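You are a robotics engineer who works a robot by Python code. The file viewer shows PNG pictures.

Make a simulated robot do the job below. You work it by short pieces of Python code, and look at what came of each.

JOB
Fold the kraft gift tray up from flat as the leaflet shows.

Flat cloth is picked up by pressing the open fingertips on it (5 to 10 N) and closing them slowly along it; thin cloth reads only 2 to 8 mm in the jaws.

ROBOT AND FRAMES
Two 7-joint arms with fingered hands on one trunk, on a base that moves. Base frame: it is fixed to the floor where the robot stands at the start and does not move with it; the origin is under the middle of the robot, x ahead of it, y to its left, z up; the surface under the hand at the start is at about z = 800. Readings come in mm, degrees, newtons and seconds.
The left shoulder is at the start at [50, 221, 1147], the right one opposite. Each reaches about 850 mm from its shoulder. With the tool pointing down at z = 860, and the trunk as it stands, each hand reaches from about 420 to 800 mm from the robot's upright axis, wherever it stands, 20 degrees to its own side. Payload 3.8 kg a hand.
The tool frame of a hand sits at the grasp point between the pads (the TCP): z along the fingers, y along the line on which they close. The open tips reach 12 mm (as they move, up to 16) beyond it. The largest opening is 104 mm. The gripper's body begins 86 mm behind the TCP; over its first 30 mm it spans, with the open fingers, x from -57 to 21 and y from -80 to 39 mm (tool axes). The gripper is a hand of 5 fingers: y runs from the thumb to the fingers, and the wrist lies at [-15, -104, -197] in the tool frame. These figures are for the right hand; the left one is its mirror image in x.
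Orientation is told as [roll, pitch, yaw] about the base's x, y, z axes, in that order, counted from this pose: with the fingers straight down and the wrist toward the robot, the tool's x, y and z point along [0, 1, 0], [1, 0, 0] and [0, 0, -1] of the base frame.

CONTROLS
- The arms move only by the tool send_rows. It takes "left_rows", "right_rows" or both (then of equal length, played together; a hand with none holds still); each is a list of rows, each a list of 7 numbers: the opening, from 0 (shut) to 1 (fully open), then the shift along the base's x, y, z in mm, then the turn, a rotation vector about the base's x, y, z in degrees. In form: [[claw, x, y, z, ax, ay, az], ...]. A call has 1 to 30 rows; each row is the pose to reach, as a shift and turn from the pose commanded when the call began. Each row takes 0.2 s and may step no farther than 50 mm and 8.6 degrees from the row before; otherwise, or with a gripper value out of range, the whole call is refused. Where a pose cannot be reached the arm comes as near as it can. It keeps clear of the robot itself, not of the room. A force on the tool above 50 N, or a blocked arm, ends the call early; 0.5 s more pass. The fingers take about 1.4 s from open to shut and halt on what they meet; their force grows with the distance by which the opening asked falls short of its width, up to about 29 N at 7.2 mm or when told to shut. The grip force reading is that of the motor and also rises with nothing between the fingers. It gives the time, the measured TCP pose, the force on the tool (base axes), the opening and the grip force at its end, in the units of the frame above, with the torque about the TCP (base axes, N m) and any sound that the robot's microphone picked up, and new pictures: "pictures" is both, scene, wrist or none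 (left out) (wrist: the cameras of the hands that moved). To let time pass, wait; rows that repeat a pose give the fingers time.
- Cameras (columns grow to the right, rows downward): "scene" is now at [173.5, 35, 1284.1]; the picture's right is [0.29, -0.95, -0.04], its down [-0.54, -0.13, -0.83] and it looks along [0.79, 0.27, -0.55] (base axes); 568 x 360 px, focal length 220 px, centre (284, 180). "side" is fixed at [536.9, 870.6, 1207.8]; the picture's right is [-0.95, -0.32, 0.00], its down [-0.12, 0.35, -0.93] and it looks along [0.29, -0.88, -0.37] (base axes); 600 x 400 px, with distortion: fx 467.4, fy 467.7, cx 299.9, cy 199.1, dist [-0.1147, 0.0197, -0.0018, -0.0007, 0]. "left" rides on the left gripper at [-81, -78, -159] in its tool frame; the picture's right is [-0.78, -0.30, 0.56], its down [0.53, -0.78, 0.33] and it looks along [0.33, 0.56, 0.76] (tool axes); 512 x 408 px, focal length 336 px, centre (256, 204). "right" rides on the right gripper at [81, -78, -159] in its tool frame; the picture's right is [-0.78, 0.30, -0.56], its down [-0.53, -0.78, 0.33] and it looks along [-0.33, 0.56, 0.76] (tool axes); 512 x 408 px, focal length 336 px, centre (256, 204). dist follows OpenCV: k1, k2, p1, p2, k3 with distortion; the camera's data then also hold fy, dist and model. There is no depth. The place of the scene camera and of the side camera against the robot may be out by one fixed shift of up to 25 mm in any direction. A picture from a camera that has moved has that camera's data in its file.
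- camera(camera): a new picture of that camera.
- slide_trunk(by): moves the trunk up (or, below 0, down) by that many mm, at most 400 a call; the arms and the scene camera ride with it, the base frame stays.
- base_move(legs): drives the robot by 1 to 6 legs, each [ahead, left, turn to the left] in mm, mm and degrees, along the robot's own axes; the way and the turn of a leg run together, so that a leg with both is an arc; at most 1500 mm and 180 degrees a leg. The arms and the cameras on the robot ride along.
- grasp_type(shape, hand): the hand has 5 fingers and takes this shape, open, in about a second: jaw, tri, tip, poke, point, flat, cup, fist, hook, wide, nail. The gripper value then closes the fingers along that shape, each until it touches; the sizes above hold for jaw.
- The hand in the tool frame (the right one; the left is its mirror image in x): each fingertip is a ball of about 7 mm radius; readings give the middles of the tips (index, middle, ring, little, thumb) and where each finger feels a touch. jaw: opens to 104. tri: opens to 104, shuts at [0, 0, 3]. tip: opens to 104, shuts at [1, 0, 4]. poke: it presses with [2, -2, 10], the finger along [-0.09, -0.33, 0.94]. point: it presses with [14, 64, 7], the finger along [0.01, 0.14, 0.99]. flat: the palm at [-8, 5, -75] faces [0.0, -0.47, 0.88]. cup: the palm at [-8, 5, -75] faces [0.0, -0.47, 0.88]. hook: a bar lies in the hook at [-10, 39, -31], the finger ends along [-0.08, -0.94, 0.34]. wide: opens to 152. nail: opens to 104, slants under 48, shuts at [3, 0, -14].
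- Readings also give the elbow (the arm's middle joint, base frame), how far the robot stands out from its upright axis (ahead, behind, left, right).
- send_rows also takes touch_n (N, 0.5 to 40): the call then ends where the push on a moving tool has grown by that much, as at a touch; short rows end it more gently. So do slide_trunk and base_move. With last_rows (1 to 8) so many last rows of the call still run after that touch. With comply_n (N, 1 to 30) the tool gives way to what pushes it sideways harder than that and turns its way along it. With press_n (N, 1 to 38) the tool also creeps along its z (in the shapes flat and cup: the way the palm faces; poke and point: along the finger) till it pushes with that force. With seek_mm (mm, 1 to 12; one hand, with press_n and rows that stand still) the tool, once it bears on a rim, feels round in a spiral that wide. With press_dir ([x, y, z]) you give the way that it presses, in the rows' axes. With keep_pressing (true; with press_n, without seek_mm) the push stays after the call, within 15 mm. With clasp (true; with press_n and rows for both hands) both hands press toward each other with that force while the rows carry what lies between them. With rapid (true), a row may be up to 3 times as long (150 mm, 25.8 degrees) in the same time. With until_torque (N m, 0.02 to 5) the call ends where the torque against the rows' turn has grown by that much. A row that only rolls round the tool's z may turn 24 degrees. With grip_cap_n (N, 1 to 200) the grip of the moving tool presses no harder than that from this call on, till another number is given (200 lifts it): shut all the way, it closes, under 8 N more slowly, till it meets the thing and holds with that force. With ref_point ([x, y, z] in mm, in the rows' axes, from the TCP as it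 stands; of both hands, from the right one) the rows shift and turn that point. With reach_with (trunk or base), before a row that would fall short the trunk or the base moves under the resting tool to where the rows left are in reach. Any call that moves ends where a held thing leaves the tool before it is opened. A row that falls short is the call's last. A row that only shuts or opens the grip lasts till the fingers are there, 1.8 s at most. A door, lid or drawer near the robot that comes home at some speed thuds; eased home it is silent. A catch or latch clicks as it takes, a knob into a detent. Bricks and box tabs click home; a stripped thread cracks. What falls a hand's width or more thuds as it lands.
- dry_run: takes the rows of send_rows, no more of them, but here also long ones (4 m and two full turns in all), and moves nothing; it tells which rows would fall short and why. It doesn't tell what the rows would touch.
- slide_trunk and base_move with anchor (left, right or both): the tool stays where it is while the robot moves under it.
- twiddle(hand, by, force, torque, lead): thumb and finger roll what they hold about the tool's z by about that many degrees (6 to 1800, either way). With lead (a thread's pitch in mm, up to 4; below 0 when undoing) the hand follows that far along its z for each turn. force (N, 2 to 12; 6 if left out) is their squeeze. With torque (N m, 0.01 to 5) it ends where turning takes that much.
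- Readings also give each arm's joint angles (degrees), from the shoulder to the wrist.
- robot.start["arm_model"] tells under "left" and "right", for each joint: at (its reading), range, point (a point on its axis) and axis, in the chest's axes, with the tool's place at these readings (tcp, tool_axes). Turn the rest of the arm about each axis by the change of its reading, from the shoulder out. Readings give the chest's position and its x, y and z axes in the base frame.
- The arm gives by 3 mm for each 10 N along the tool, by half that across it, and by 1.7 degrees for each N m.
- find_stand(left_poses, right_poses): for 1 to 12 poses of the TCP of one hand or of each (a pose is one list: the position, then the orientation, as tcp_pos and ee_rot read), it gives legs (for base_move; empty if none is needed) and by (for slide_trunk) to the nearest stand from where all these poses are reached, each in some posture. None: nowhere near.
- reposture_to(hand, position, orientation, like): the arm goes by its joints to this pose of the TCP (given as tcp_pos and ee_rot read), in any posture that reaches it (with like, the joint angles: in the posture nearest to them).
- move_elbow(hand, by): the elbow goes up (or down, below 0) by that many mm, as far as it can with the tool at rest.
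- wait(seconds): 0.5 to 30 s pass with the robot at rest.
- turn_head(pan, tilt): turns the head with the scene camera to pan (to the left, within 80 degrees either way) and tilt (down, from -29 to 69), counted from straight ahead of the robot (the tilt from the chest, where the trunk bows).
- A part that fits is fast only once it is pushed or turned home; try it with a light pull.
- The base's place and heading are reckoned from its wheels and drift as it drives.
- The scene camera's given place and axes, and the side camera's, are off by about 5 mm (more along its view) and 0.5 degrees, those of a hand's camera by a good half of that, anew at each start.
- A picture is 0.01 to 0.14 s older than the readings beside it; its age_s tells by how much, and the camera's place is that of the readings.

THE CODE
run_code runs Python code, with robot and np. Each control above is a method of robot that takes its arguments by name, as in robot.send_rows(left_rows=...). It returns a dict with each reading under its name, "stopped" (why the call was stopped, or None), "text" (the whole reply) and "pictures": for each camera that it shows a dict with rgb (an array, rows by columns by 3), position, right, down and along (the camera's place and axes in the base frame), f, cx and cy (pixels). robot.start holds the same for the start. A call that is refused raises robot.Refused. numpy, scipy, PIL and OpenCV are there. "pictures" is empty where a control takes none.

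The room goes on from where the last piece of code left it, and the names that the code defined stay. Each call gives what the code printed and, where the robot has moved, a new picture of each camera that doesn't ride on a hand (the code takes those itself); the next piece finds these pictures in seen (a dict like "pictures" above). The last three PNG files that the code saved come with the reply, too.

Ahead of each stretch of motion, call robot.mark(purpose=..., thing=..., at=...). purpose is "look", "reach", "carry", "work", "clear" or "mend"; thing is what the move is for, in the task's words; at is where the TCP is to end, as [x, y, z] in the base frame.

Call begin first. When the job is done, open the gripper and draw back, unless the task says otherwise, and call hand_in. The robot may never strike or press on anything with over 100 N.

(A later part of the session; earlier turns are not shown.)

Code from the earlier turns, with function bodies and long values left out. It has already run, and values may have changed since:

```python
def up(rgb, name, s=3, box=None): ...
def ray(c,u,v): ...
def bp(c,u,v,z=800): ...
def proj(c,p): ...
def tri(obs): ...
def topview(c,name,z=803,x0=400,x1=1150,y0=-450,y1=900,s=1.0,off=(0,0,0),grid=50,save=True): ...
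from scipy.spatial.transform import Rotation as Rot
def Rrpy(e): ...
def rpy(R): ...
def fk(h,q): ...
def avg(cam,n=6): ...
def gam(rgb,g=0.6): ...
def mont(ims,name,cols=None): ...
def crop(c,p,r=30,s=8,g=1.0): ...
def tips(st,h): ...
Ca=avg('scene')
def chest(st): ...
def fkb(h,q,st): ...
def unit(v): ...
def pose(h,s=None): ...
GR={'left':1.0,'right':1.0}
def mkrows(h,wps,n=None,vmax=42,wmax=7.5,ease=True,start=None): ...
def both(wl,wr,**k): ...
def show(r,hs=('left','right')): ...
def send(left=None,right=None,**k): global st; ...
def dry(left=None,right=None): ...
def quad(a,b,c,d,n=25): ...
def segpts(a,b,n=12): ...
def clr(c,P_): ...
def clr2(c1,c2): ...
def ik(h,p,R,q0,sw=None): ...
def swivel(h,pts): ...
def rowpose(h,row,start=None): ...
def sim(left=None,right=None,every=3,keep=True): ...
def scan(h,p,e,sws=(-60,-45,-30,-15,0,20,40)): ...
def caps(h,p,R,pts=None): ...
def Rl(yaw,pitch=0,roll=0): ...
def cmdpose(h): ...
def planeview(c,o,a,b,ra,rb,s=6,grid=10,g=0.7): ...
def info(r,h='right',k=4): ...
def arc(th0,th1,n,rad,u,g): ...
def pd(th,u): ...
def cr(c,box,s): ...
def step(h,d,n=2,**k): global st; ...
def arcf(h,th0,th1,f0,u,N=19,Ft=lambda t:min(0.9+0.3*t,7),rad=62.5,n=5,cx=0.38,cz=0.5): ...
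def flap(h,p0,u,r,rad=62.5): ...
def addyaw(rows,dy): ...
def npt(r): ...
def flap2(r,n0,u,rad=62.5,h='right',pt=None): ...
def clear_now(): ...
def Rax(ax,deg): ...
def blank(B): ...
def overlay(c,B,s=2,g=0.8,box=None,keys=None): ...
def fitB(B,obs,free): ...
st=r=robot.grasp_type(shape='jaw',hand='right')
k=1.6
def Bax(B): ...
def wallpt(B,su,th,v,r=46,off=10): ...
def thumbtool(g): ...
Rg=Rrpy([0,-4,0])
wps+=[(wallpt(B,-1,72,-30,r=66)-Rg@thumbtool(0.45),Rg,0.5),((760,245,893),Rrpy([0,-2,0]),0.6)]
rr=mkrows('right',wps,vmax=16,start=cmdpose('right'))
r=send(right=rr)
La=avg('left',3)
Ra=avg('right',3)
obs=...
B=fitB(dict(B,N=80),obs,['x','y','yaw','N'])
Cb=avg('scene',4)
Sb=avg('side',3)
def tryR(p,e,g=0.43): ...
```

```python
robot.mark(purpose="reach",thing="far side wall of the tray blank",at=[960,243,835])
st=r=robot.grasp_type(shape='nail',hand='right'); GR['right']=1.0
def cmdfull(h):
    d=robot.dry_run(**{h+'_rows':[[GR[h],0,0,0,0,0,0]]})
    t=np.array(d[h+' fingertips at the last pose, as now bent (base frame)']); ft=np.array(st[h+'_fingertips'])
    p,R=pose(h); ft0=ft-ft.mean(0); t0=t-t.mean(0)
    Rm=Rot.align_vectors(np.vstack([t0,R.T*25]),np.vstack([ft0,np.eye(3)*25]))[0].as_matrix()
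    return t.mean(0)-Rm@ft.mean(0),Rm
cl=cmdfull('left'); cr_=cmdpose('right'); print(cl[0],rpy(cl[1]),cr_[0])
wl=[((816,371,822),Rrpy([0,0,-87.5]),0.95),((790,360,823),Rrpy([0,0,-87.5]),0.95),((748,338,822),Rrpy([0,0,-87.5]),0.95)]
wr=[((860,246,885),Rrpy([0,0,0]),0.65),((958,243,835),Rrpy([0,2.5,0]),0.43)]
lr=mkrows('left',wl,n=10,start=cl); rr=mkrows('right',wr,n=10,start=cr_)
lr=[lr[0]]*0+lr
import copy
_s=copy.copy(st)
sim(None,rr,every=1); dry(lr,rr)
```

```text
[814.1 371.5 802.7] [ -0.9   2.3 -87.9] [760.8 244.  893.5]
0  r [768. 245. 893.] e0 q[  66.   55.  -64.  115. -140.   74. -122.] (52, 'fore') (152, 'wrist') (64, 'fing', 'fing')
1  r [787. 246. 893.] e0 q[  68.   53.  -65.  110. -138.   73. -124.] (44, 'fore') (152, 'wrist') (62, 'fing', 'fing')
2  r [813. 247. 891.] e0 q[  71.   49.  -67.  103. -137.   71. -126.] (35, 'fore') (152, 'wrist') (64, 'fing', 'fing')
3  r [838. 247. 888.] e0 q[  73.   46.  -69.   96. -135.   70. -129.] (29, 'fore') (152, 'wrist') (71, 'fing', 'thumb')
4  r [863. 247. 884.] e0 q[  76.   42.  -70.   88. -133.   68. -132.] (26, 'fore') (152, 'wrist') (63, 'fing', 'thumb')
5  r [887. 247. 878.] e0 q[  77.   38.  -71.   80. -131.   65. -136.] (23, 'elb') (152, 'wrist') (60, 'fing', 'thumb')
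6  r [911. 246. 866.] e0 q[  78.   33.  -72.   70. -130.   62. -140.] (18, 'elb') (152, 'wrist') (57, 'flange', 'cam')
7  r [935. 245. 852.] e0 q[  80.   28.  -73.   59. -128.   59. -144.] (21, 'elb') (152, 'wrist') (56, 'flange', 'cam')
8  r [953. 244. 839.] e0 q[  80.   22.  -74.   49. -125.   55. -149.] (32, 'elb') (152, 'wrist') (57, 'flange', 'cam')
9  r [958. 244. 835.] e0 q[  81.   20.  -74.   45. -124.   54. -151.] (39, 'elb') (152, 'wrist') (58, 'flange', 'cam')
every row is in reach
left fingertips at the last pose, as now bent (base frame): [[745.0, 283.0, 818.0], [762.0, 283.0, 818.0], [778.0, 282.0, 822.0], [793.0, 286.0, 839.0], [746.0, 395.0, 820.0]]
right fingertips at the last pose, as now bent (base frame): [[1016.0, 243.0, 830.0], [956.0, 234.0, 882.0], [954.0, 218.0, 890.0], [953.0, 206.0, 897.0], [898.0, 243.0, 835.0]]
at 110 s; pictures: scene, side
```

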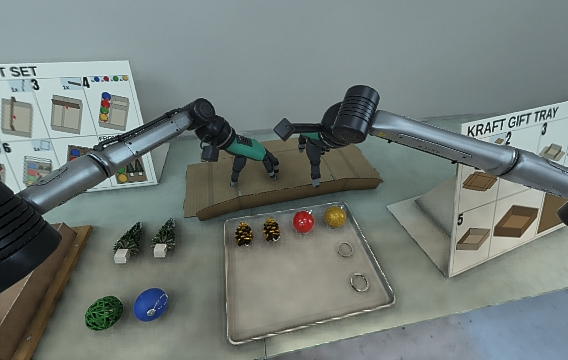

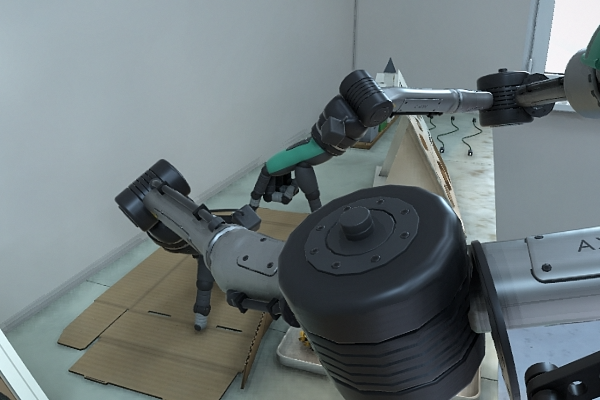

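```python
Rp=Rrpy([0,0,-87.5])
wl=[((816,371,822),Rp,0.95),((792,358,823),Rp,0.95),((750,334,822),Rp,0.95),((725,331,822),Rp,0.95)]
lr=mkrows('left',wl,n=12,start=cl); rr=mkrows('right',wr,n=12,start=cr_)
robot.mark(purpose="carry",thing="nudge the tray blank within reach",at=[725,331,822])
r=send(lr,rr); clear_now()
robot.mark(purpose="reach",thing="hold the floor of the tray blank",at=[808,370,819])
lr=mkrows('left',[((808,370,819),Rrpy([0,-1.0,-88]),0.95)],vmax=24)
r=send(left=lr)
La=avg('left',3);Ra=avg('right',3)
Bd=dict(B,x=821,y=283,yaw=0)
mont([overlay(La,Bd,1.6),overlay(Ra,Bd,1.6)],'a.png')
```

```text
t 112.8 stopped: None
  left [724.4, 331.0, 823.3] [0.2, 0.3, -87.3] F [0.0, 0.6, -0.2] T [0.03, -0.03, 0.01] w 97.1 ff 0.1 elb [545.1, 703.8, 1042.9]
  right [958.9, 242.1, 832.8] [0.1, 2.8, 0.0] F [0.4, 0.0, -0.2] T [-0.02, -0.02, 0.01] w 41.9 ff 0.0 elb [551.1, 128.0, 1062.8]
   > left_touch: [[-11.9, 54.3, 5.9], -, -, -, -]
   > left joints allow a turn about the tool's z of: [60.0, -170.0]
   > right joints allow a turn about the tool's z of: [40.0, -10.0]
   > stops so far: 1
  clear (39, 'elb') (241, 'wrist') (97, 'flange', 'cam')
t 114.3 stopped: None
  left [808.7, 369.1, 818.2] [-0.3, -1.1, -88.1] F [0.8, -0.1, 0.1] T [0.02, 0.02, 0.01] w 97.1 ff 0.1 elb [551.6, 667.1, 1048.4]
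  right [959.2, 242.3, 832.3] [0.1, 2.8, 0.0] F [-0.2, 1.0, 0.2] T [-0.01, 0.0, -0.01] w 44.7 ff 0.0 elb [549.8, 133.3, 1061.0]
   > left joints allow a turn about the tool's z of: [20.0, -160.0]
   > stops so far: 1
at 114 s; pictures: scene, side, a.png
```

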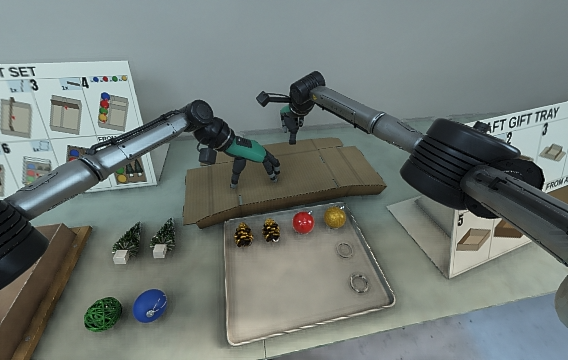

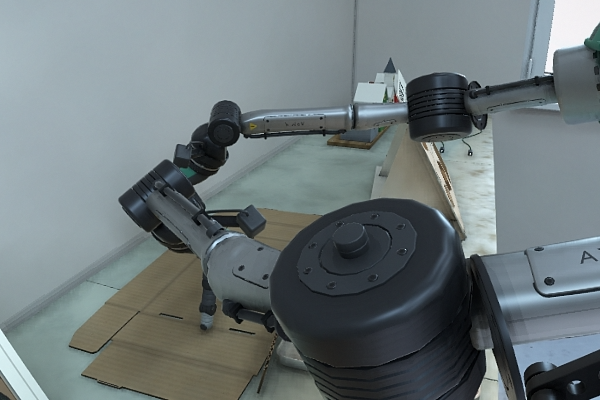

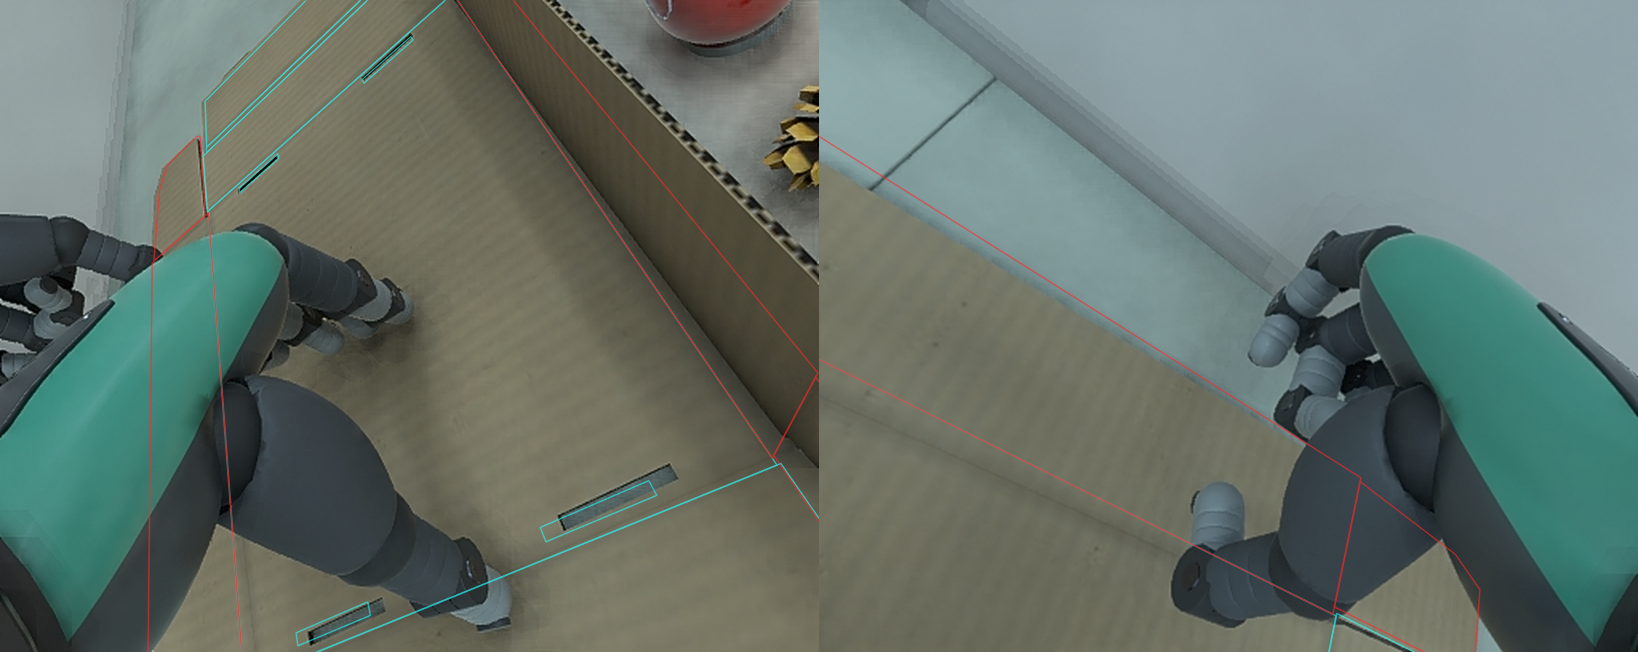

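```python
obs=[(La,'slot-11',0,563/k,531/k),(La,'slot-11',1,678/k,477/k),(La,'slot11',0,386/k,611/k),(La,'slot11',1,311/k,645/k),(La,'base',1,207/k,217/k),(La,'slot-1-1',0,364/k,78/k),(La,'slot-1-1',1,413/k,35/k),(La,'N',(2,3),553/k,5/k),(La,'N',(2,3),814/k,268/k)]
B=fitB(Bd,obs,['x','y','yaw','N'])
e1=bp(Ra,(868-819)/k,187/k,802);e2=bp(Ra,(1240-819)/k,405/k,802); print(e1,e2)
ex=e1[0]+(e2[0]-e1[0])*(242-e1[1])/(e2[1]-e1[1]); print('far edge x at y=242',ex)
robot.mark(purpose="work",thing="hold the floor of the tray blank down",at=[808,369,813])
r=send(left=[[0.95,0,0,-3,0,0,0]]+[[0.95,0,0,-7,0,0,0]]*5,press_n=34,press_dir=[0,0,-1],keep_pressing=True)
NI=np.array([0.8,27.5,-4.7]); Rf=Rrpy([0,2.5,0]); g=0.43
tgt=np.array([ex+6,242,803])-Rf@NI; print(tgt)
robot.mark(purpose="reach",thing="far side wall: nail at its edge",at=tgt.round().tolist())
rr=mkrows('right',[(tgt,Rf,g)],vmax=12,start=cmdpose('right')); dry(right=rr)
r=send(right=rr); info(r,k=0); clear_now()
Ra=avg('right',2); up(gam(Ra['rgb'],.8),'a.png',5,(180,140,400,360))
```

```text
{'x': 817.4, 'y': 282.9, 'yaw': 1.5, 'N': 76.4} res [ 1.  -0.7 -0.9  1.2  0.1  0.2  0.6  0.1  1.  -2.4 -1.   0.1 -1.7 -0.3 -0.2  0.1]
[980.5 381.2 802. ] [985.3 221.  802. ]
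far edge x at y=242 984.6905763383726
t 116.0 stopped: None
  left [808.3, 367.9, 812.5] [1.0, -2.2, -88.0] F [-2.5, 4.6, 35.6] T [-0.1, -0.05, 0.03] w 99.1 ff 0.0 elb [548.4, 663.8, 1043.7]
  right [957.4, 243.4, 836.5] [0.0, 2.5, -0.1] F [0.4, -0.6, -0.5] T [-0.01, -0.02, -0.03] w 44.7 ff 0.1 elb [548.1, 129.5, 1059.2]
   > left_mean force: [-2.32, 1.97, 31.37]
   > left_still pressing with: 34
   > left_touch: [-, [6.4, 57.3, 10.8], -, -, [-1.1, -60.6, 6.2]]
   > right_mean force: [-0.16, 0.23, 0.19]
   > left joints allow a turn about the tool's z of: [10.0, -150.0]
   > stops so far: 1
[963.  241.2 799.5]
every row is in reach
right fingertips at the last pose, as now bent (base frame): [[992.0, 242.0, 812.0], [962.0, 232.0, 847.0], [958.0, 216.0, 855.0], [958.0, 205.0, 862.0], [933.0, 242.0, 816.0]]
t 118.2 stopped: None
  left [809.3, 369.8, 812.4] [0.8, -1.9, -88.0] F [-4.8, 7.5, 36.9] T [0.03, -0.05, -0.07] w 93.4 ff 0.1 elb [551.3, 661.8, 1046.1]
  right [963.6, 240.9, 798.0] [0.1, 2.5, -0.2] F [-0.8, -0.2, 0.0] T [-0.02, -0.02, 0.0] w 44.7 ff 0.1 elb [555.0, 158.6, 1055.4]
   > left_still pressing with: 34
   > left_touch: [-, [8.9, 59.4, 12.1], -, -, [-3.5, -63.9, 7.1]]
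   > right joints allow a turn about the tool's z of: [30.0, 0.0]
   > stops so far: 1
  tip [993.6 242.2 810.6] tool [1.4, 29.4, -13.9] touch None
  clear (64, 'elb') (152, 'wrist') (46, 'palmB', 'cam')
at 118 s; pictures: scene, side, a.png
```

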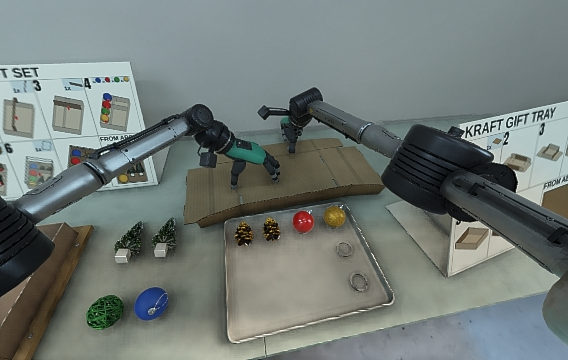

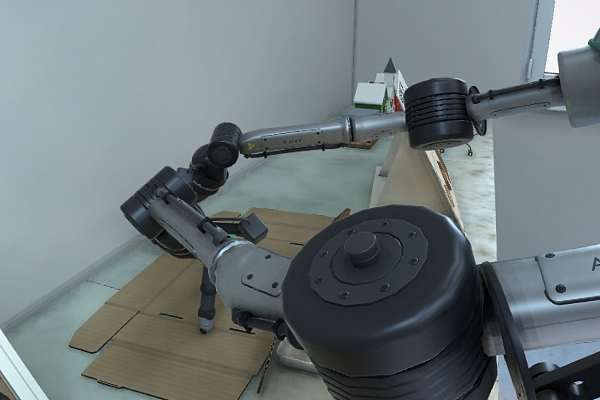

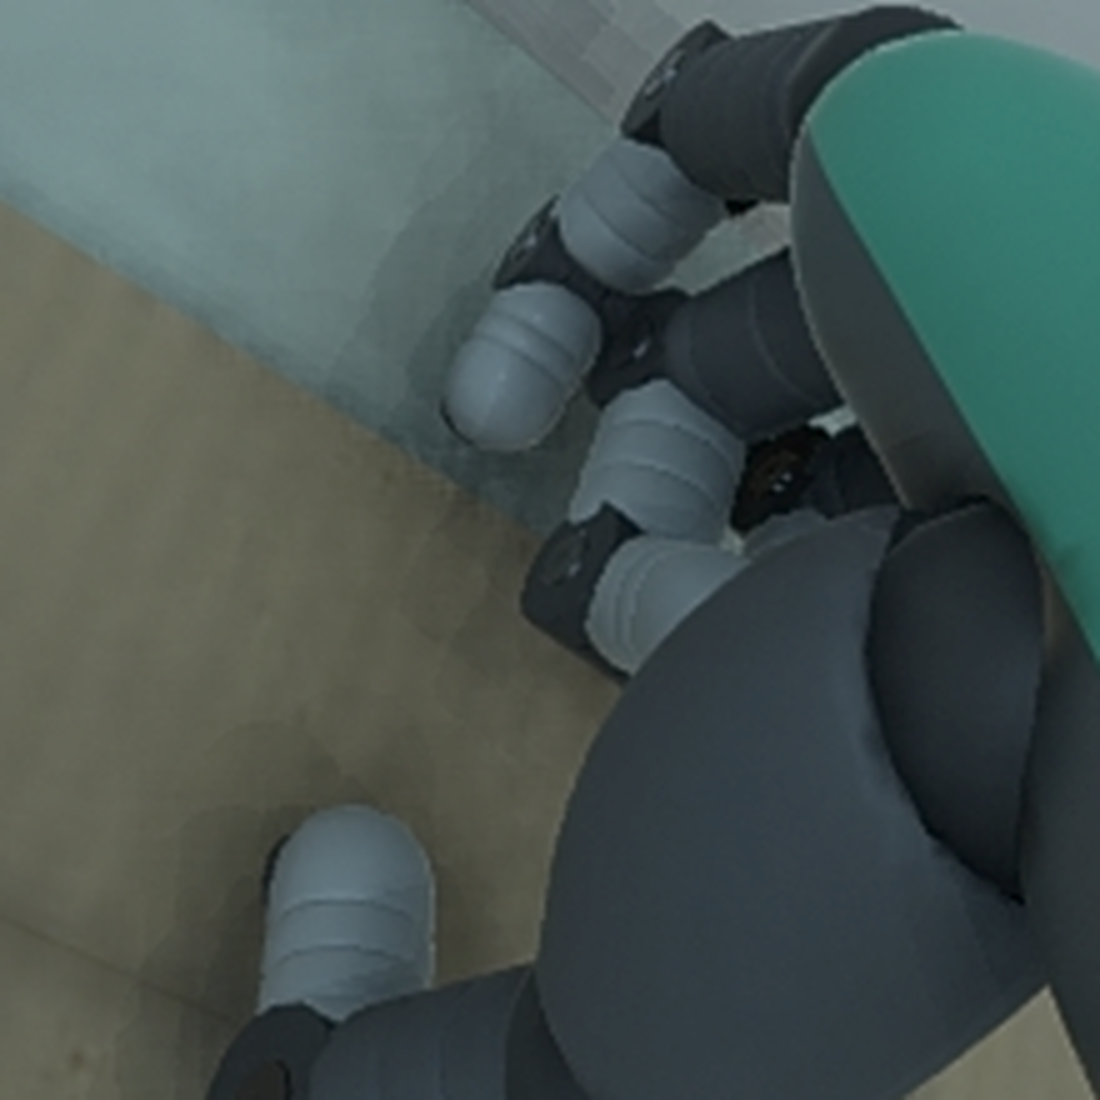

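```python
robot.mark(purpose="work",thing="far side wall: nail at its edge",at=[955,241,796])
Uf=-Bax(B)[1]
r=send(right=[[g,*(Uf*d+[0,0,-1]).round(2),0,0,0] for d in (0,0,1.5,3.5,5.5,7.5,9,9,9)],press_n=3.5,press_dir=[0,0,-1]); info(r,k=0)
F=np.array(r['right_mean force'])
for i in range(4):
    if F[0]>15.5 : break
    r,F=step('right',Uf*float(np.clip((18-F[0])/3.2,0.7,3)),n=3)
Ra=avg('right',2); up(gam(Ra['rgb'],.8),'a.png',5,(180,140,400,360))
```

```text
t 120.5 stopped: None
  left [807.6, 368.6, 811.1] [0.8, -1.9, -88.0] F [-4.5, 6.8, 35.2] T [0.12, -0.04, -0.05] w 92.8 ff 0.0 elb [552.7, 662.3, 1041.4]
  right [956.3, 240.5, 795.3] [0.1, 2.3, -0.1] F [5.2, -0.4, 4.5] T [0.0, 0.01, -0.05] w 46.0 ff 0.1 elb [546.9, 141.0, 1048.7]
   > left_mean force: [-5.08, 5.52, 35.09]
   > left_still pressing with: 34
   > left_touch: [-, [8.0, 59.2, 11.0], -, -, [-3.1, -65.3, 6.7]]
   > right_mean force: [4.07, 0.2, 3.85]
   > right_touch: [[-1.0, 28.6, -7.4], -, -, -, [-2.1, -24.8, -5.8]]
   > right joints allow a turn about the tool's z of: [30.0, -10.0]
   > stops so far: 1
  tip [989.  241.3 807.8] tool [0.9, 32.2, -13.8] touch [[-1.0, 28.6, -7.4], None, None, None, [-2.1, -24.8, -5.8]]
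  touch 0 [985.2 239.4 801.5] rel [-3.9 -1.9 -6.3]
  touch 4 [931.7 238.4 802.1] rel [ 4.3 -4.  -9.6]
[-3.  -0.1 -0. ] -> [954.1 241.6 795.7] F [6.23, 0.49, 3.58] touch [[-0.9, 30.0, -7.7], None, None, None, [-2.4, -25.3, -6.8]] other [-5.7, 7.4, 34.2]  []
[-3.  -0.1 -0. ] -> [953.3 239.8 796. ] F [12.26, 0.27, 3.78] touch [[-2.4, 30.3, -7.1], None, None, None, None] other [-6.3, 7.8, 35.7]  []
[-1.8 -0.  -0. ] -> [951.5 237.4 796.1] F [15.02, -2.8, 2.18] touch [[-3.4, 27.0, -7.8], None, None, None, [-3.2, -24.1, -6.9]] other [-9.0, 5.5, 34.8]  []
[-0.9 -0.  -0. ] -> [951.5 237.4 796.1] F [16.9, -4.3, 1.52] touch [[-3.1, 27.1, -8.0], None, None, None, [-1.6, -24.9, -6.3]] other [-8.4, 4.8, 36.0]  []
at 125 s; pictures: scene, side, a.png
```

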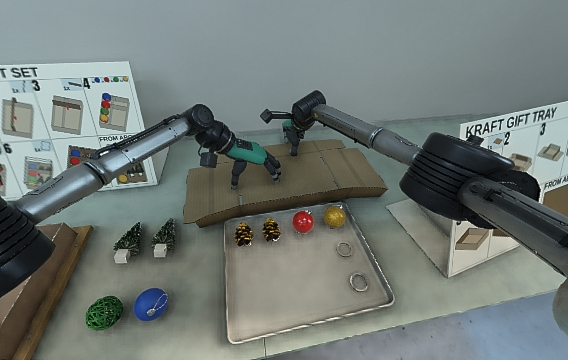

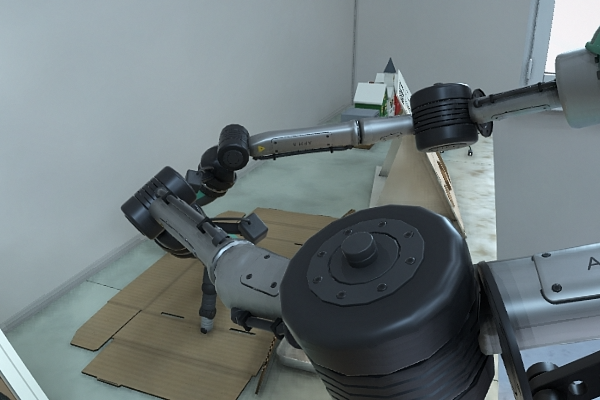

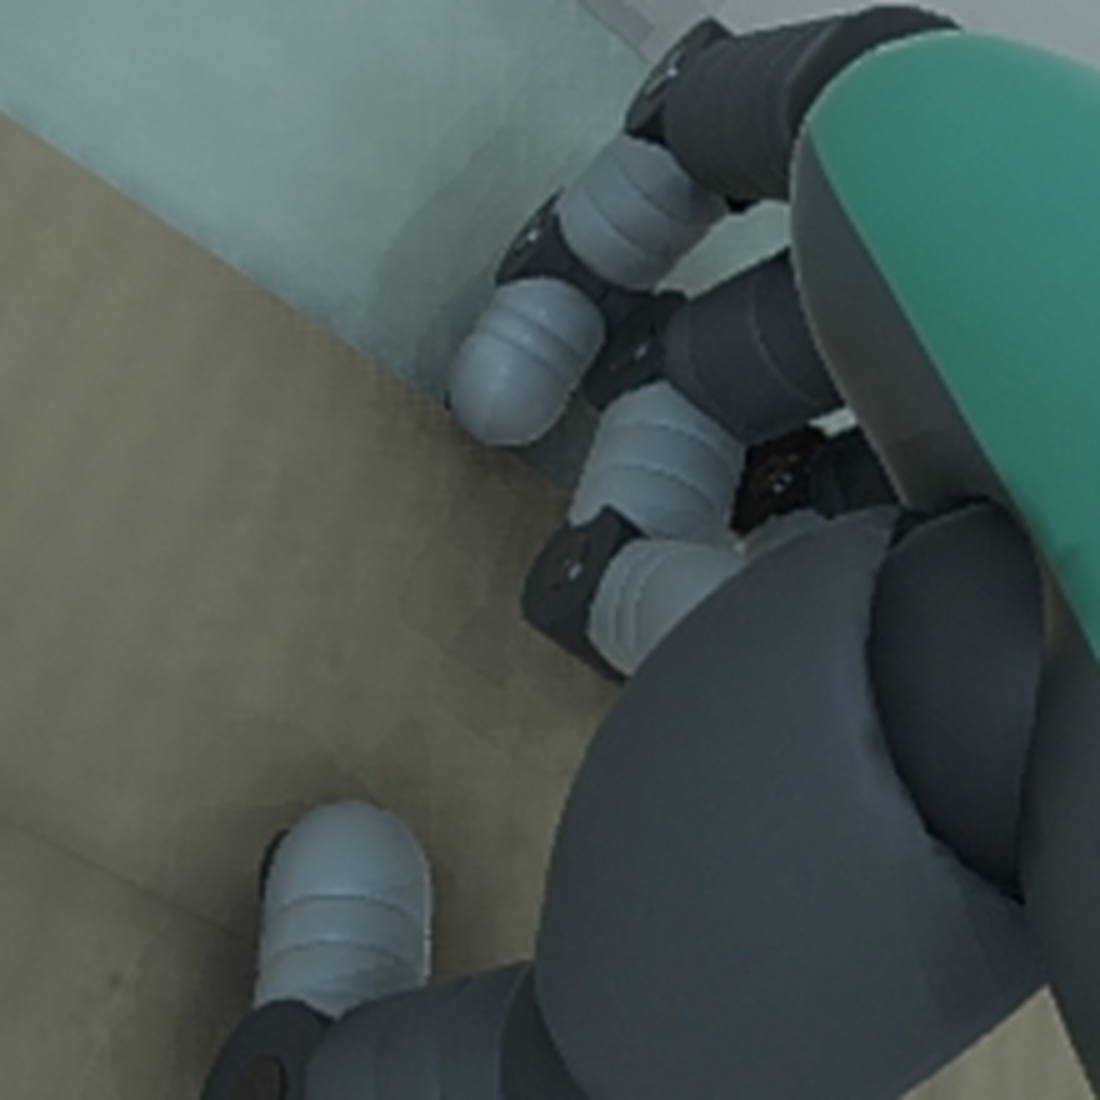

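```python
robot.mark(purpose="work",thing="fold the far side wall up",at=[892,238,858])
NTc=np.array([-2,27.5,-7.5]); n0=npt(st); th=0; f0=(16.9,-1.5); ev=Bax(B)[2]
for t1,N_ in ((16,19),(34,19),(60,17),(88,16)):
    rows=arcf('right',th,t1,f0,Uf,N=N_,Ft=lambda t:min(0.9+0.3*t,5.8),n=4,cx=0.42,cz=0.55)
    fy=np.array(st.get('right_mean force',st['right_force']))@ev
    rows=[[a[0],*(np.array(a[1:4])+ev*0.3*fy).round(2),0,0,0] for a in rows]; rows+=[rows[-1]]*2
    st=r=robot.send_rows(right_rows=rows); th,f0=flap2(r,n0,Uf); print(r['right_mean force']); clear_now()
    if np.hypot(*f0)<4: break
show(r)
Ra=avg('right',2);La=avg('left',2)
mont([overlay(La,dict(B,F=th),1.6),overlay(Ra,dict(B,F=th),1.6)],'a.png')
```

```text
theta 14.5 radius 55.3 N 0.1 Ft -0.4 None [-5.6, 2.9, 32.6] [539.6, 111.9, 1047.4]
[0.03, 0.04, 0.44]
  clear (31, 'elb') (152, 'wrist') (48, 'palmB', 'cam')
t 126.5 stopped: None
  left [807.7, 368.1, 811.7] [0.9, -1.7, -88.4] F [-5.6, 2.9, 32.6] T [0.09, -0.01, -0.2] w 93.7 ff 0.0 elb [546.6, 661.8, 1045.3]
  right [942.5, 238.0, 810.0] [0.3, 2.5, 0.0] F [0.2, 0.5, 0.1] T [0.01, 0.03, 0.03] w 44.9 ff 0.1 elb [539.6, 111.9, 1047.4]
   > left_mean force: [-6.31, 2.68, 32.97]
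   > left_still pressing with: 34
   > left_touch: [-, [7.2, 60.5, 10.9], -, -, [-1.9, -64.3, 7.3]]
   > right_mean force: [0.03, 0.04, 0.44]
   > right joints allow a turn about the tool's z of: [50.0, -10.0]
   > stops so far: 1
at 126 s; pictures: scene, side, a.png
```

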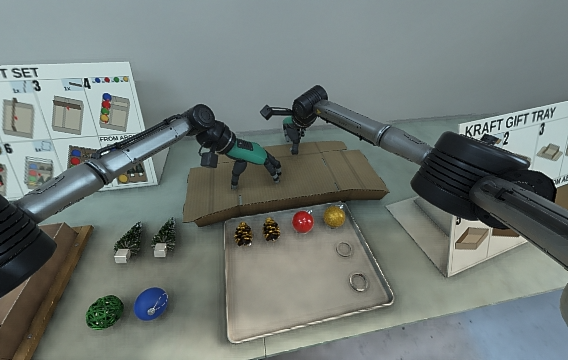

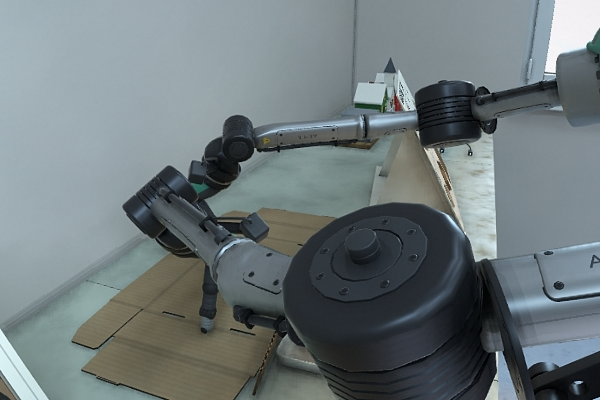

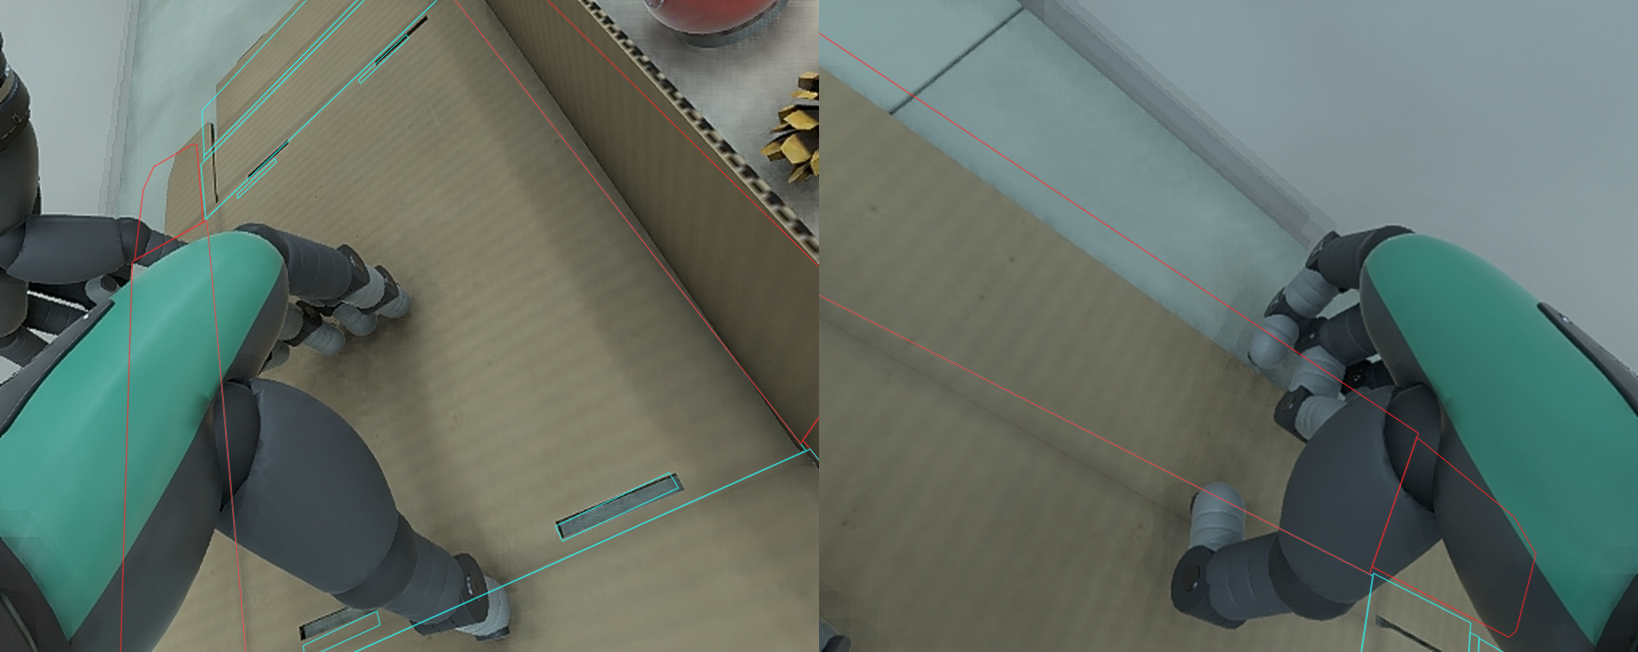

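```python
obs=[(La,'slot-11',0,559/k,536/k),(La,'slot-11',1,685/k,488/k),(La,'slot11',1,302/k,640/k),(La,'base',1,217/k,203/k),(La,'slot-1-1',0,376/k,62/k),(La,'slot-1-1',1,427/k,17/k),(La,'N',(2,3),586/k,5/k),(La,'N',(2,3),814/k,243/k)]
B=fitB(B,obs,['x','y','yaw','N'])
e1=bp(Ra,(889-819)/k,114/k,802);e2=bp(Ra,(1230-819)/k,352/k,802); print(e1,e2)
ex=e1[0]+(e2[0]-e1[0])*(252-e1[1])/(e2[1]-e1[1]); print('far edge x',ex)
Cb=avg('scene',3); print('tray corners',bp(Cb,227.5,344,812),bp(Cb,396,301,812),'was',bp(Ca,565/2.5,838/2.5,812),bp(Ca,982/2.5,760/2.5,812))
Rf=Rrpy([0,4.5,0]); tgt=np.array([ex+5,252,804])-Rf@NI; print(tgt)
RL3=Rrpy([0,-1,-89]); pL=np.array([803,338,819.])
for d in ([0,0,-4],[-30,0,50],[-62,0,60],[-115,0,35]):
    print(clr2(caps('left',pL-[0,0,7],RL3),caps('right',tgt+d,Rf)))
cl=cmdfull('left'); cr_=cmdpose('right'); print(cl[0],rpy(cl[1]))
lr=mkrows('left',[((807,366,821),RL3,0.95),((805,350,823),RL3,0.95),(pL,RL3,0.95)],n=7,start=cl)
rr=mkrows('right',[(tgt+[-3,-3,9],Rf,g),(tgt+[0,0,3],Rf,g)],n=7,start=cr_)
dry(lr,rr)
```

```text
{'x': 810.3, 'y': 280.1, 'yaw': -1.1, 'N': 76.2} res [ 2.7  0.1 -1.6  0.2  1.5 -0.1  1.2 -2.5 -0.3  0.5 -1.1  0.6 -1.   0.5]
[978.7 379.9 802. ] [975.2 241.  802. ]
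far edge x 975.518229691833
tray corners [463.2 458.3 812. ] [457.5 145.2 812. ] was [478.2 459.3 812. ] [456.7 155.2 812. ]
[952.7 251.2 801.5]
(27, 'flange', 'cam')
(33, 'flange', 'cam')
(29, 'fing', 'thumb')
(18, 'fing', 'thumb')
[808.6 370.1 790.9] [  0.4  -0.9 -88. ]
every row is in reach
left fingertips at the last pose, as now bent (base frame): [[798.0, 282.0, 818.0], [815.0, 280.0, 818.0], [831.0, 282.0, 820.0], [847.0, 285.0, 837.0], [802.0, 397.0, 817.0]]
right fingertips at the last pose, as now bent (base frame): [[983.0, 252.0, 816.0], [953.0, 242.0, 852.0], [950.0, 226.0, 861.0], [950.0, 214.0, 867.0], [923.0, 252.0, 822.0]]
at 126 s; pictures: scene, side
```

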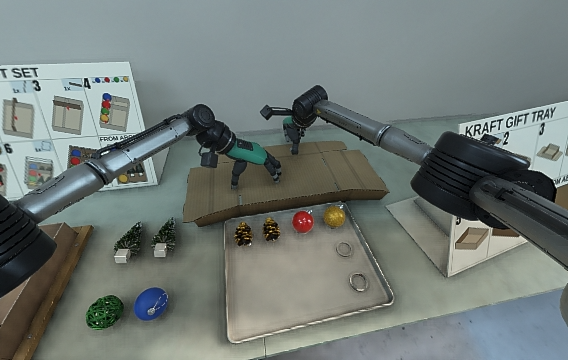

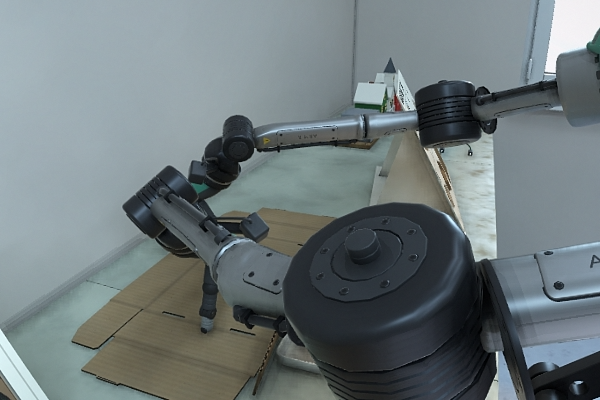

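```python
pL=np.array([801,338,819.])
lr=mkrows('left',[((807,368,821),RL3,0.95),((804,352,823),RL3,0.95),(pL,RL3,0.95)],n=8,start=cl)
rr=mkrows('right',[(tgt+[-3,-3,10],Rf,g),(tgt+[0,0,3],Rf,g)],n=8,start=cr_)
robot.mark(purpose="mend",thing="hold the floor in line with the pull",at=[801,338,813])
r=send(lr,rr)
r=send(left=[[0.95,0,0,-3,0,0,0]]+[[0.95,0,0,-8,0,0,0]]*3+[[0.95,d,0,-8,0,0,0] for d in (1,2,2)],press_n=37,press_dir=[0,0,-1],keep_pressing=True)
Ra=avg('right',2); up(gam(Ra['rgb'],.8),'a.png',2.5)
info(r,k=0)
```

```text
t 129.4 stopped: None
  left [802.5, 338.5, 818.9] [-0.1, -1.0, -89.4] F [0.2, 0.1, 0.8] T [0.02, -0.01, 0.0] w 95.6 ff 0.1 elb [551.6, 642.5, 1050.2]
  right [955.7, 249.5, 802.3] [-0.2, 4.8, 0.1] F [-0.8, 0.6, 0.7] T [-0.01, -0.01, 0.0] w 44.8 ff 0.0 elb [555.3, 151.8, 1056.2]
   > left joints allow a turn about the tool's z of: [10.0, -150.0]
   > right joints allow a turn about the tool's z of: [30.0, -10.0]
   > stops so far: 1
t 131.3 stopped: None
  left [802.6, 337.5, 812.3] [0.4, -2.7, -89.5] F [-6.0, 7.9, 37.7] T [-0.44, -0.17, -0.07] w 95.7 ff 0.0 elb [554.3, 633.6, 1045.9]
  right [954.0, 251.6, 804.4] [-0.4, 4.5, 0.0] F [-0.2, 0.4, 0.1] T [0.0, -0.01, 0.07] w 44.8 ff 0.1 elb [551.9, 152.0, 1057.2]
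   > left_still pressing with: 37
   > left_touch: [-, [9.5, 57.0, 12.3], -, -, [-0.9, -58.3, 6.5]]
   > left joints allow a turn about the tool's z of: [10.0, -140.0]
   > stops so far: 1
  tip [983.5 252.7 816.9] tool [1.0, 28.4, -14.8] touch None
at 131 s; pictures: scene, side, a.png
```

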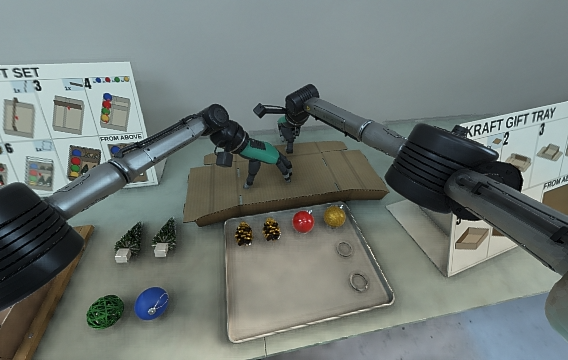

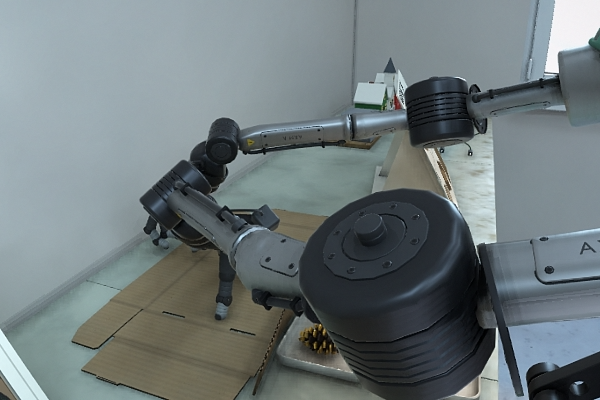

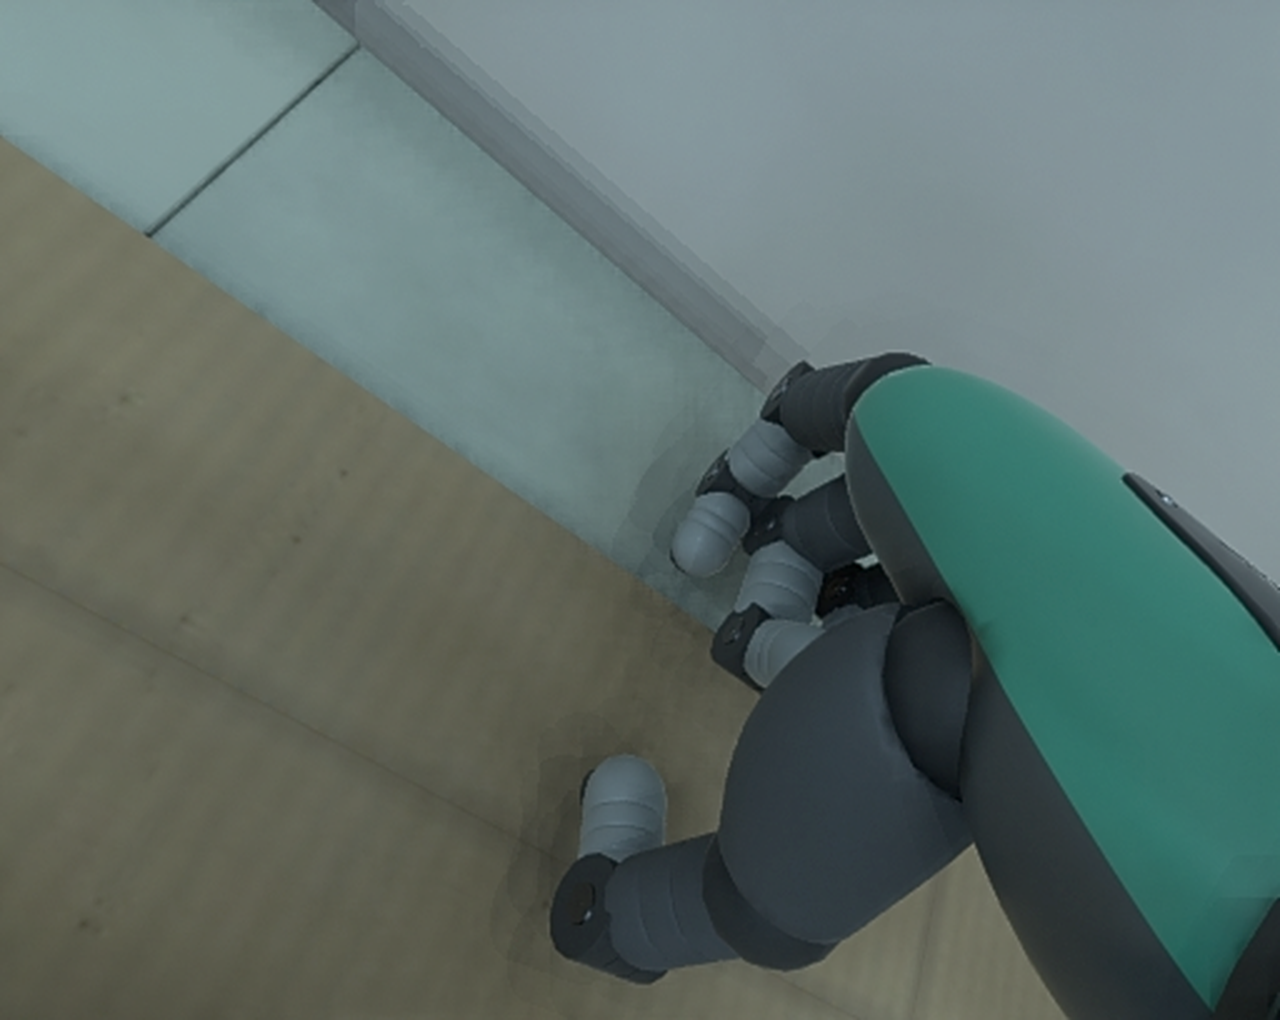

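```python
r=send(left=[[0.95,0.3,1.5,0,0,0,0],[0.95,0.5,3.2,0,0,0,0],[0.95,0.5,3.2,0,0,0,0]],press_n=37,press_dir=[0,0,-1],keep_pressing=True)
robot.mark(purpose="mend",thing="far side wall: nail at its edge",at=[946,252,795])
Uf=-Bax(B)[1]; ev=Bax(B)[2]
r=send(right=[[g,0,0,-4,0,0,0],[g,0,0,-8,0,0,0]])
r=send(right=[[g,*(Uf*d+[0,0,-1.5]).round(2),0,0,0] for d in (0,0,1.5,3.5,5.5,7.5,9,9,9)],press_n=4,press_dir=[0,0,-1]); info(r,k=0)
F=np.array(r['right_mean force'])
for i in range(4):
    if F[0]>14 : break
    r,F=step('right',Uf*float(np.clip((16-F[0])/2.6,0.7,3.2))+ev*0.3*(F@ev),n=3)
```

```text
t 132.1 stopped: None
  left [801.9, 337.7, 812.2] [0.3, -2.7, -89.6] F [-4.8, 1.4, 35.2] T [-0.25, -0.13, 0.0] w 96.2 ff 0.1 elb [548.1, 636.8, 1041.6]
  right [953.4, 251.4, 806.5] [-0.3, 4.5, 0.0] F [0.5, -0.4, 0.2] T [-0.02, 0.03, 0.02] w 44.8 ff 0.1 elb [556.0, 152.9, 1054.6]
   > left_still pressing with: 37
   > left_touch: [-, [9.2, 60.1, 11.6], -, -, [0.6, -59.0, 6.6]]
   > left joints allow a turn about the tool's z of: [10.0, -140.0]
   > stops so far: 1
t 133.0 stopped: None
  left [802.5, 336.5, 810.9] [0.3, -2.6, -89.6] F [-5.6, 0.1, 35.3] T [-0.31, -0.12, 0.04] w 96.8 ff 0.0 elb [548.1, 637.0, 1046.4]
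  right [953.9, 249.3, 796.4] [-0.3, 4.5, 0.0] F [0.4, 0.7, -0.3] T [-0.02, -0.01, -0.02] w 44.8 ff 0.1 elb [553.3, 154.3, 1054.6]
   > left_still pressing with: 37
   > left_touch: [-, [8.7, 61.1, 10.4], -, -, [0.1, -59.0, 6.3]]
   > right joints allow a turn about the tool's z of: [30.0, -10.0]
   > stops so far: 1
t 135.3 stopped: None
  left [804.0, 335.0, 810.5] [0.4, -2.9, -89.2] F [-3.9, -2.3, 36.0] T [-0.46, -0.16, 0.19] w 96.5 ff 0.1 elb [554.6, 636.5, 1043.4]
  right [946.6, 250.6, 796.0] [-0.1, 4.0, 0.0] F [4.4, 0.5, 4.8] T [0.06, -0.13, 0.0] w 47.3 ff 0.1 elb [548.6, 137.2, 1047.5]
   > left_mean force: [-4.12, -1.2, 35.62]
   > left_still pressing with: 37
   > left_touch: [-, [8.6, 60.2, 10.7], -, -, [0.5, -60.5, 5.2]]
   > right_mean force: [3.77, 0.81, 5.05]
   > right_touch: [[2.7, 28.0, -6.8], -, -, -, -]
   > right joints allow a turn about the tool's z of: [40.0, -10.0]
   > stops so far: 1
  tip [978.5 251.9 806.6] tool [1.3, 31.1, -12.8] touch [[2.7, 28.0, -6.8], None, None, None, None]
  touch 0 [975.  253.3 800.8] rel [-3.5  1.4 -5.8]
[-3.2  0.3  0. ] -> [945.4 251.2 795.2] F [9.11, 0.09, 4.91] touch [[-0.4, 29.8, -8.7], None, None, None, None] other [-5.3, -1.3, 36.4]  []
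[-2.6  0.1  0. ] -> [943.8 250.2 797. ] F [15.54, -1.06, 3.88] touch [[-1.5, 30.4, -7.2], None, None, None, None] other [-6.7, -1.8, 37.7]  []
at 137 s; pictures: scene, side
```

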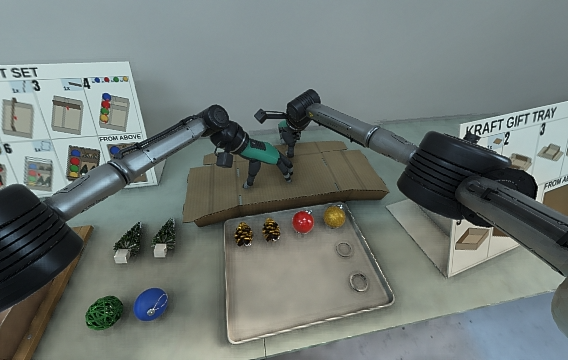

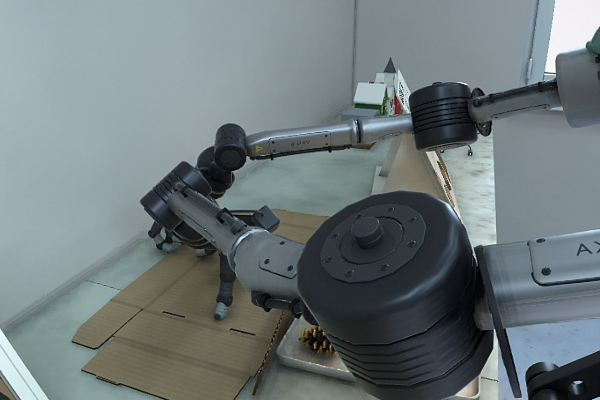

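```python
robot.mark(purpose="work",thing="fold the far side wall up",at=[884,250,858])
NTc=np.array([-1,29,-7.5]); n0=npt(st)-[0,0,1]; th=0; f0=(15.5,-3.9)
for t1,N_,n in ((7,17,2),(14,17.5,2),(24,17.5,3),(42,17,4),(66,16,4),(90,15,4)):
    rows=arcf('right',th,t1,f0,Uf,N=N_,Ft=lambda t:min(0.9+0.3*t,5.8),n=n,cx=0.42,cz=0.55)
    fy=np.array(st.get('right_mean force',st['right_force']))@ev
    rows=[[a[0],*(np.array(a[1:4])+ev*0.25*fy).round(2),0,0,0] for a in rows]; rows+=[rows[-1]]*2
    st=r=robot.send_rows(right_rows=rows); th,f0=flap2(r,n0,Uf); print(r['right_mean force'],r['stopped']); clear_now()
    if np.hypot(*f0)<4: break
show(r)
Ra=avg('right',2);La=avg('left',2)
mont([overlay(La,dict(B,F=th),1.6),overlay(Ra,dict(B,F=th),1.6)],'a.png')
```

```text
theta 6.7 radius 62.9 N 18.1 Ft 2.7 [[-3.1, 26.4, -7.2], None, None, None, None] [-9.6, -0.9, 38.2] [548.0, 130.7, 1052.5]
[18.32, -1.22, -0.58] None
  clear (40, 'elb') (173, 'wrist') (26, 'flange', 'cam')
  theta 15.2 radius 62.9 N 20.1 Ft 5.8 [[-3.4, 26.0, -7.5], None, None, None, None] [-11.9, 0.0, 37.7] [545.6, 124.1, 1053.6]
[20.9, -2.1, -0.28] None
  clear (37, 'elb') (172, 'wrist') (28, 'flange', 'cam')
  theta 26.7 radius 65.6 N 19.5 Ft 4.5 [[1.8, 22.8, -7.6], None, None, None, None] [-11.1, 1.4, 36.4] [545.6, 120.3, 1052.9]
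[19.36, -2.59, 4.76] None
  clear (33, 'elb') (172, 'wrist') (33, 'flange', 'cam')
  theta 39.6 radius 64.9 N 15.5 Ft 4.9 [[5.6, 23.8, -8.0], None, None, None, None] [-9.2, 0.2, 35.8] [540.6, 104.1, 1055.0]
[15.03, -1.37, 6.12] None
  clear (26, 'elb') (172, 'wrist') (34, 'flange', 'cam')
  theta 65.6 radius 63.0 N 13.1 Ft 3.1 [[4.8, 23.3, -7.0], None, None, None, None] [-8.7, -1.2, 34.5] [530.0, 77.9, 1055.6]
[8.26, -0.34, 10.6] None
  clear (19, 'elb') (172, 'wrist') (35, 'flange', 'cam')
  theta 89.5 radius 61.8 N 11.5 Ft 2.7 [[5.7, 24.2, -8.0], None, None, None, None] [-5.7, -1.7, 34.4] [514.5, 58.2, 1054.5]
[2.81, -0.62, 11.45] None
  clear (21, 'elb') (173, 'wrist') (25, 'fing', 'thumb')
t 146.5 stopped: None
  left [800.9, 334.8, 810.4] [0.6, -3.5, -89.9] F [-5.7, -1.7, 34.4] T [-0.6, -0.16, -0.06] w 95.7 ff 0.0 elb [549.9, 636.1, 1040.8]
  right [881.9, 251.4, 857.5] [0.1, 3.4, 0.0] F [3.0, -0.4, 12.6] T [0.05, -0.33, -0.01] w 42.7 ff 0.0 elb [514.5, 58.2, 1054.5]
   > left_mean force: [-5.94, -1.96, 35.65]
   > left_still pressing with: 37
   > left_touch: [-, [7.9, 59.0, 11.2], -, -, [0.6, -61.4, 4.5]]
   > right_mean force: [2.81, -0.62, 11.45]
   > right_touch: [[5.7, 24.2, -8.0], -, -, -, -]
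   > right joints allow a turn about the tool's z of: [80.0, -20.0]
   > stops so far: 1
at 147 s; pictures: scene, side, a.png
```

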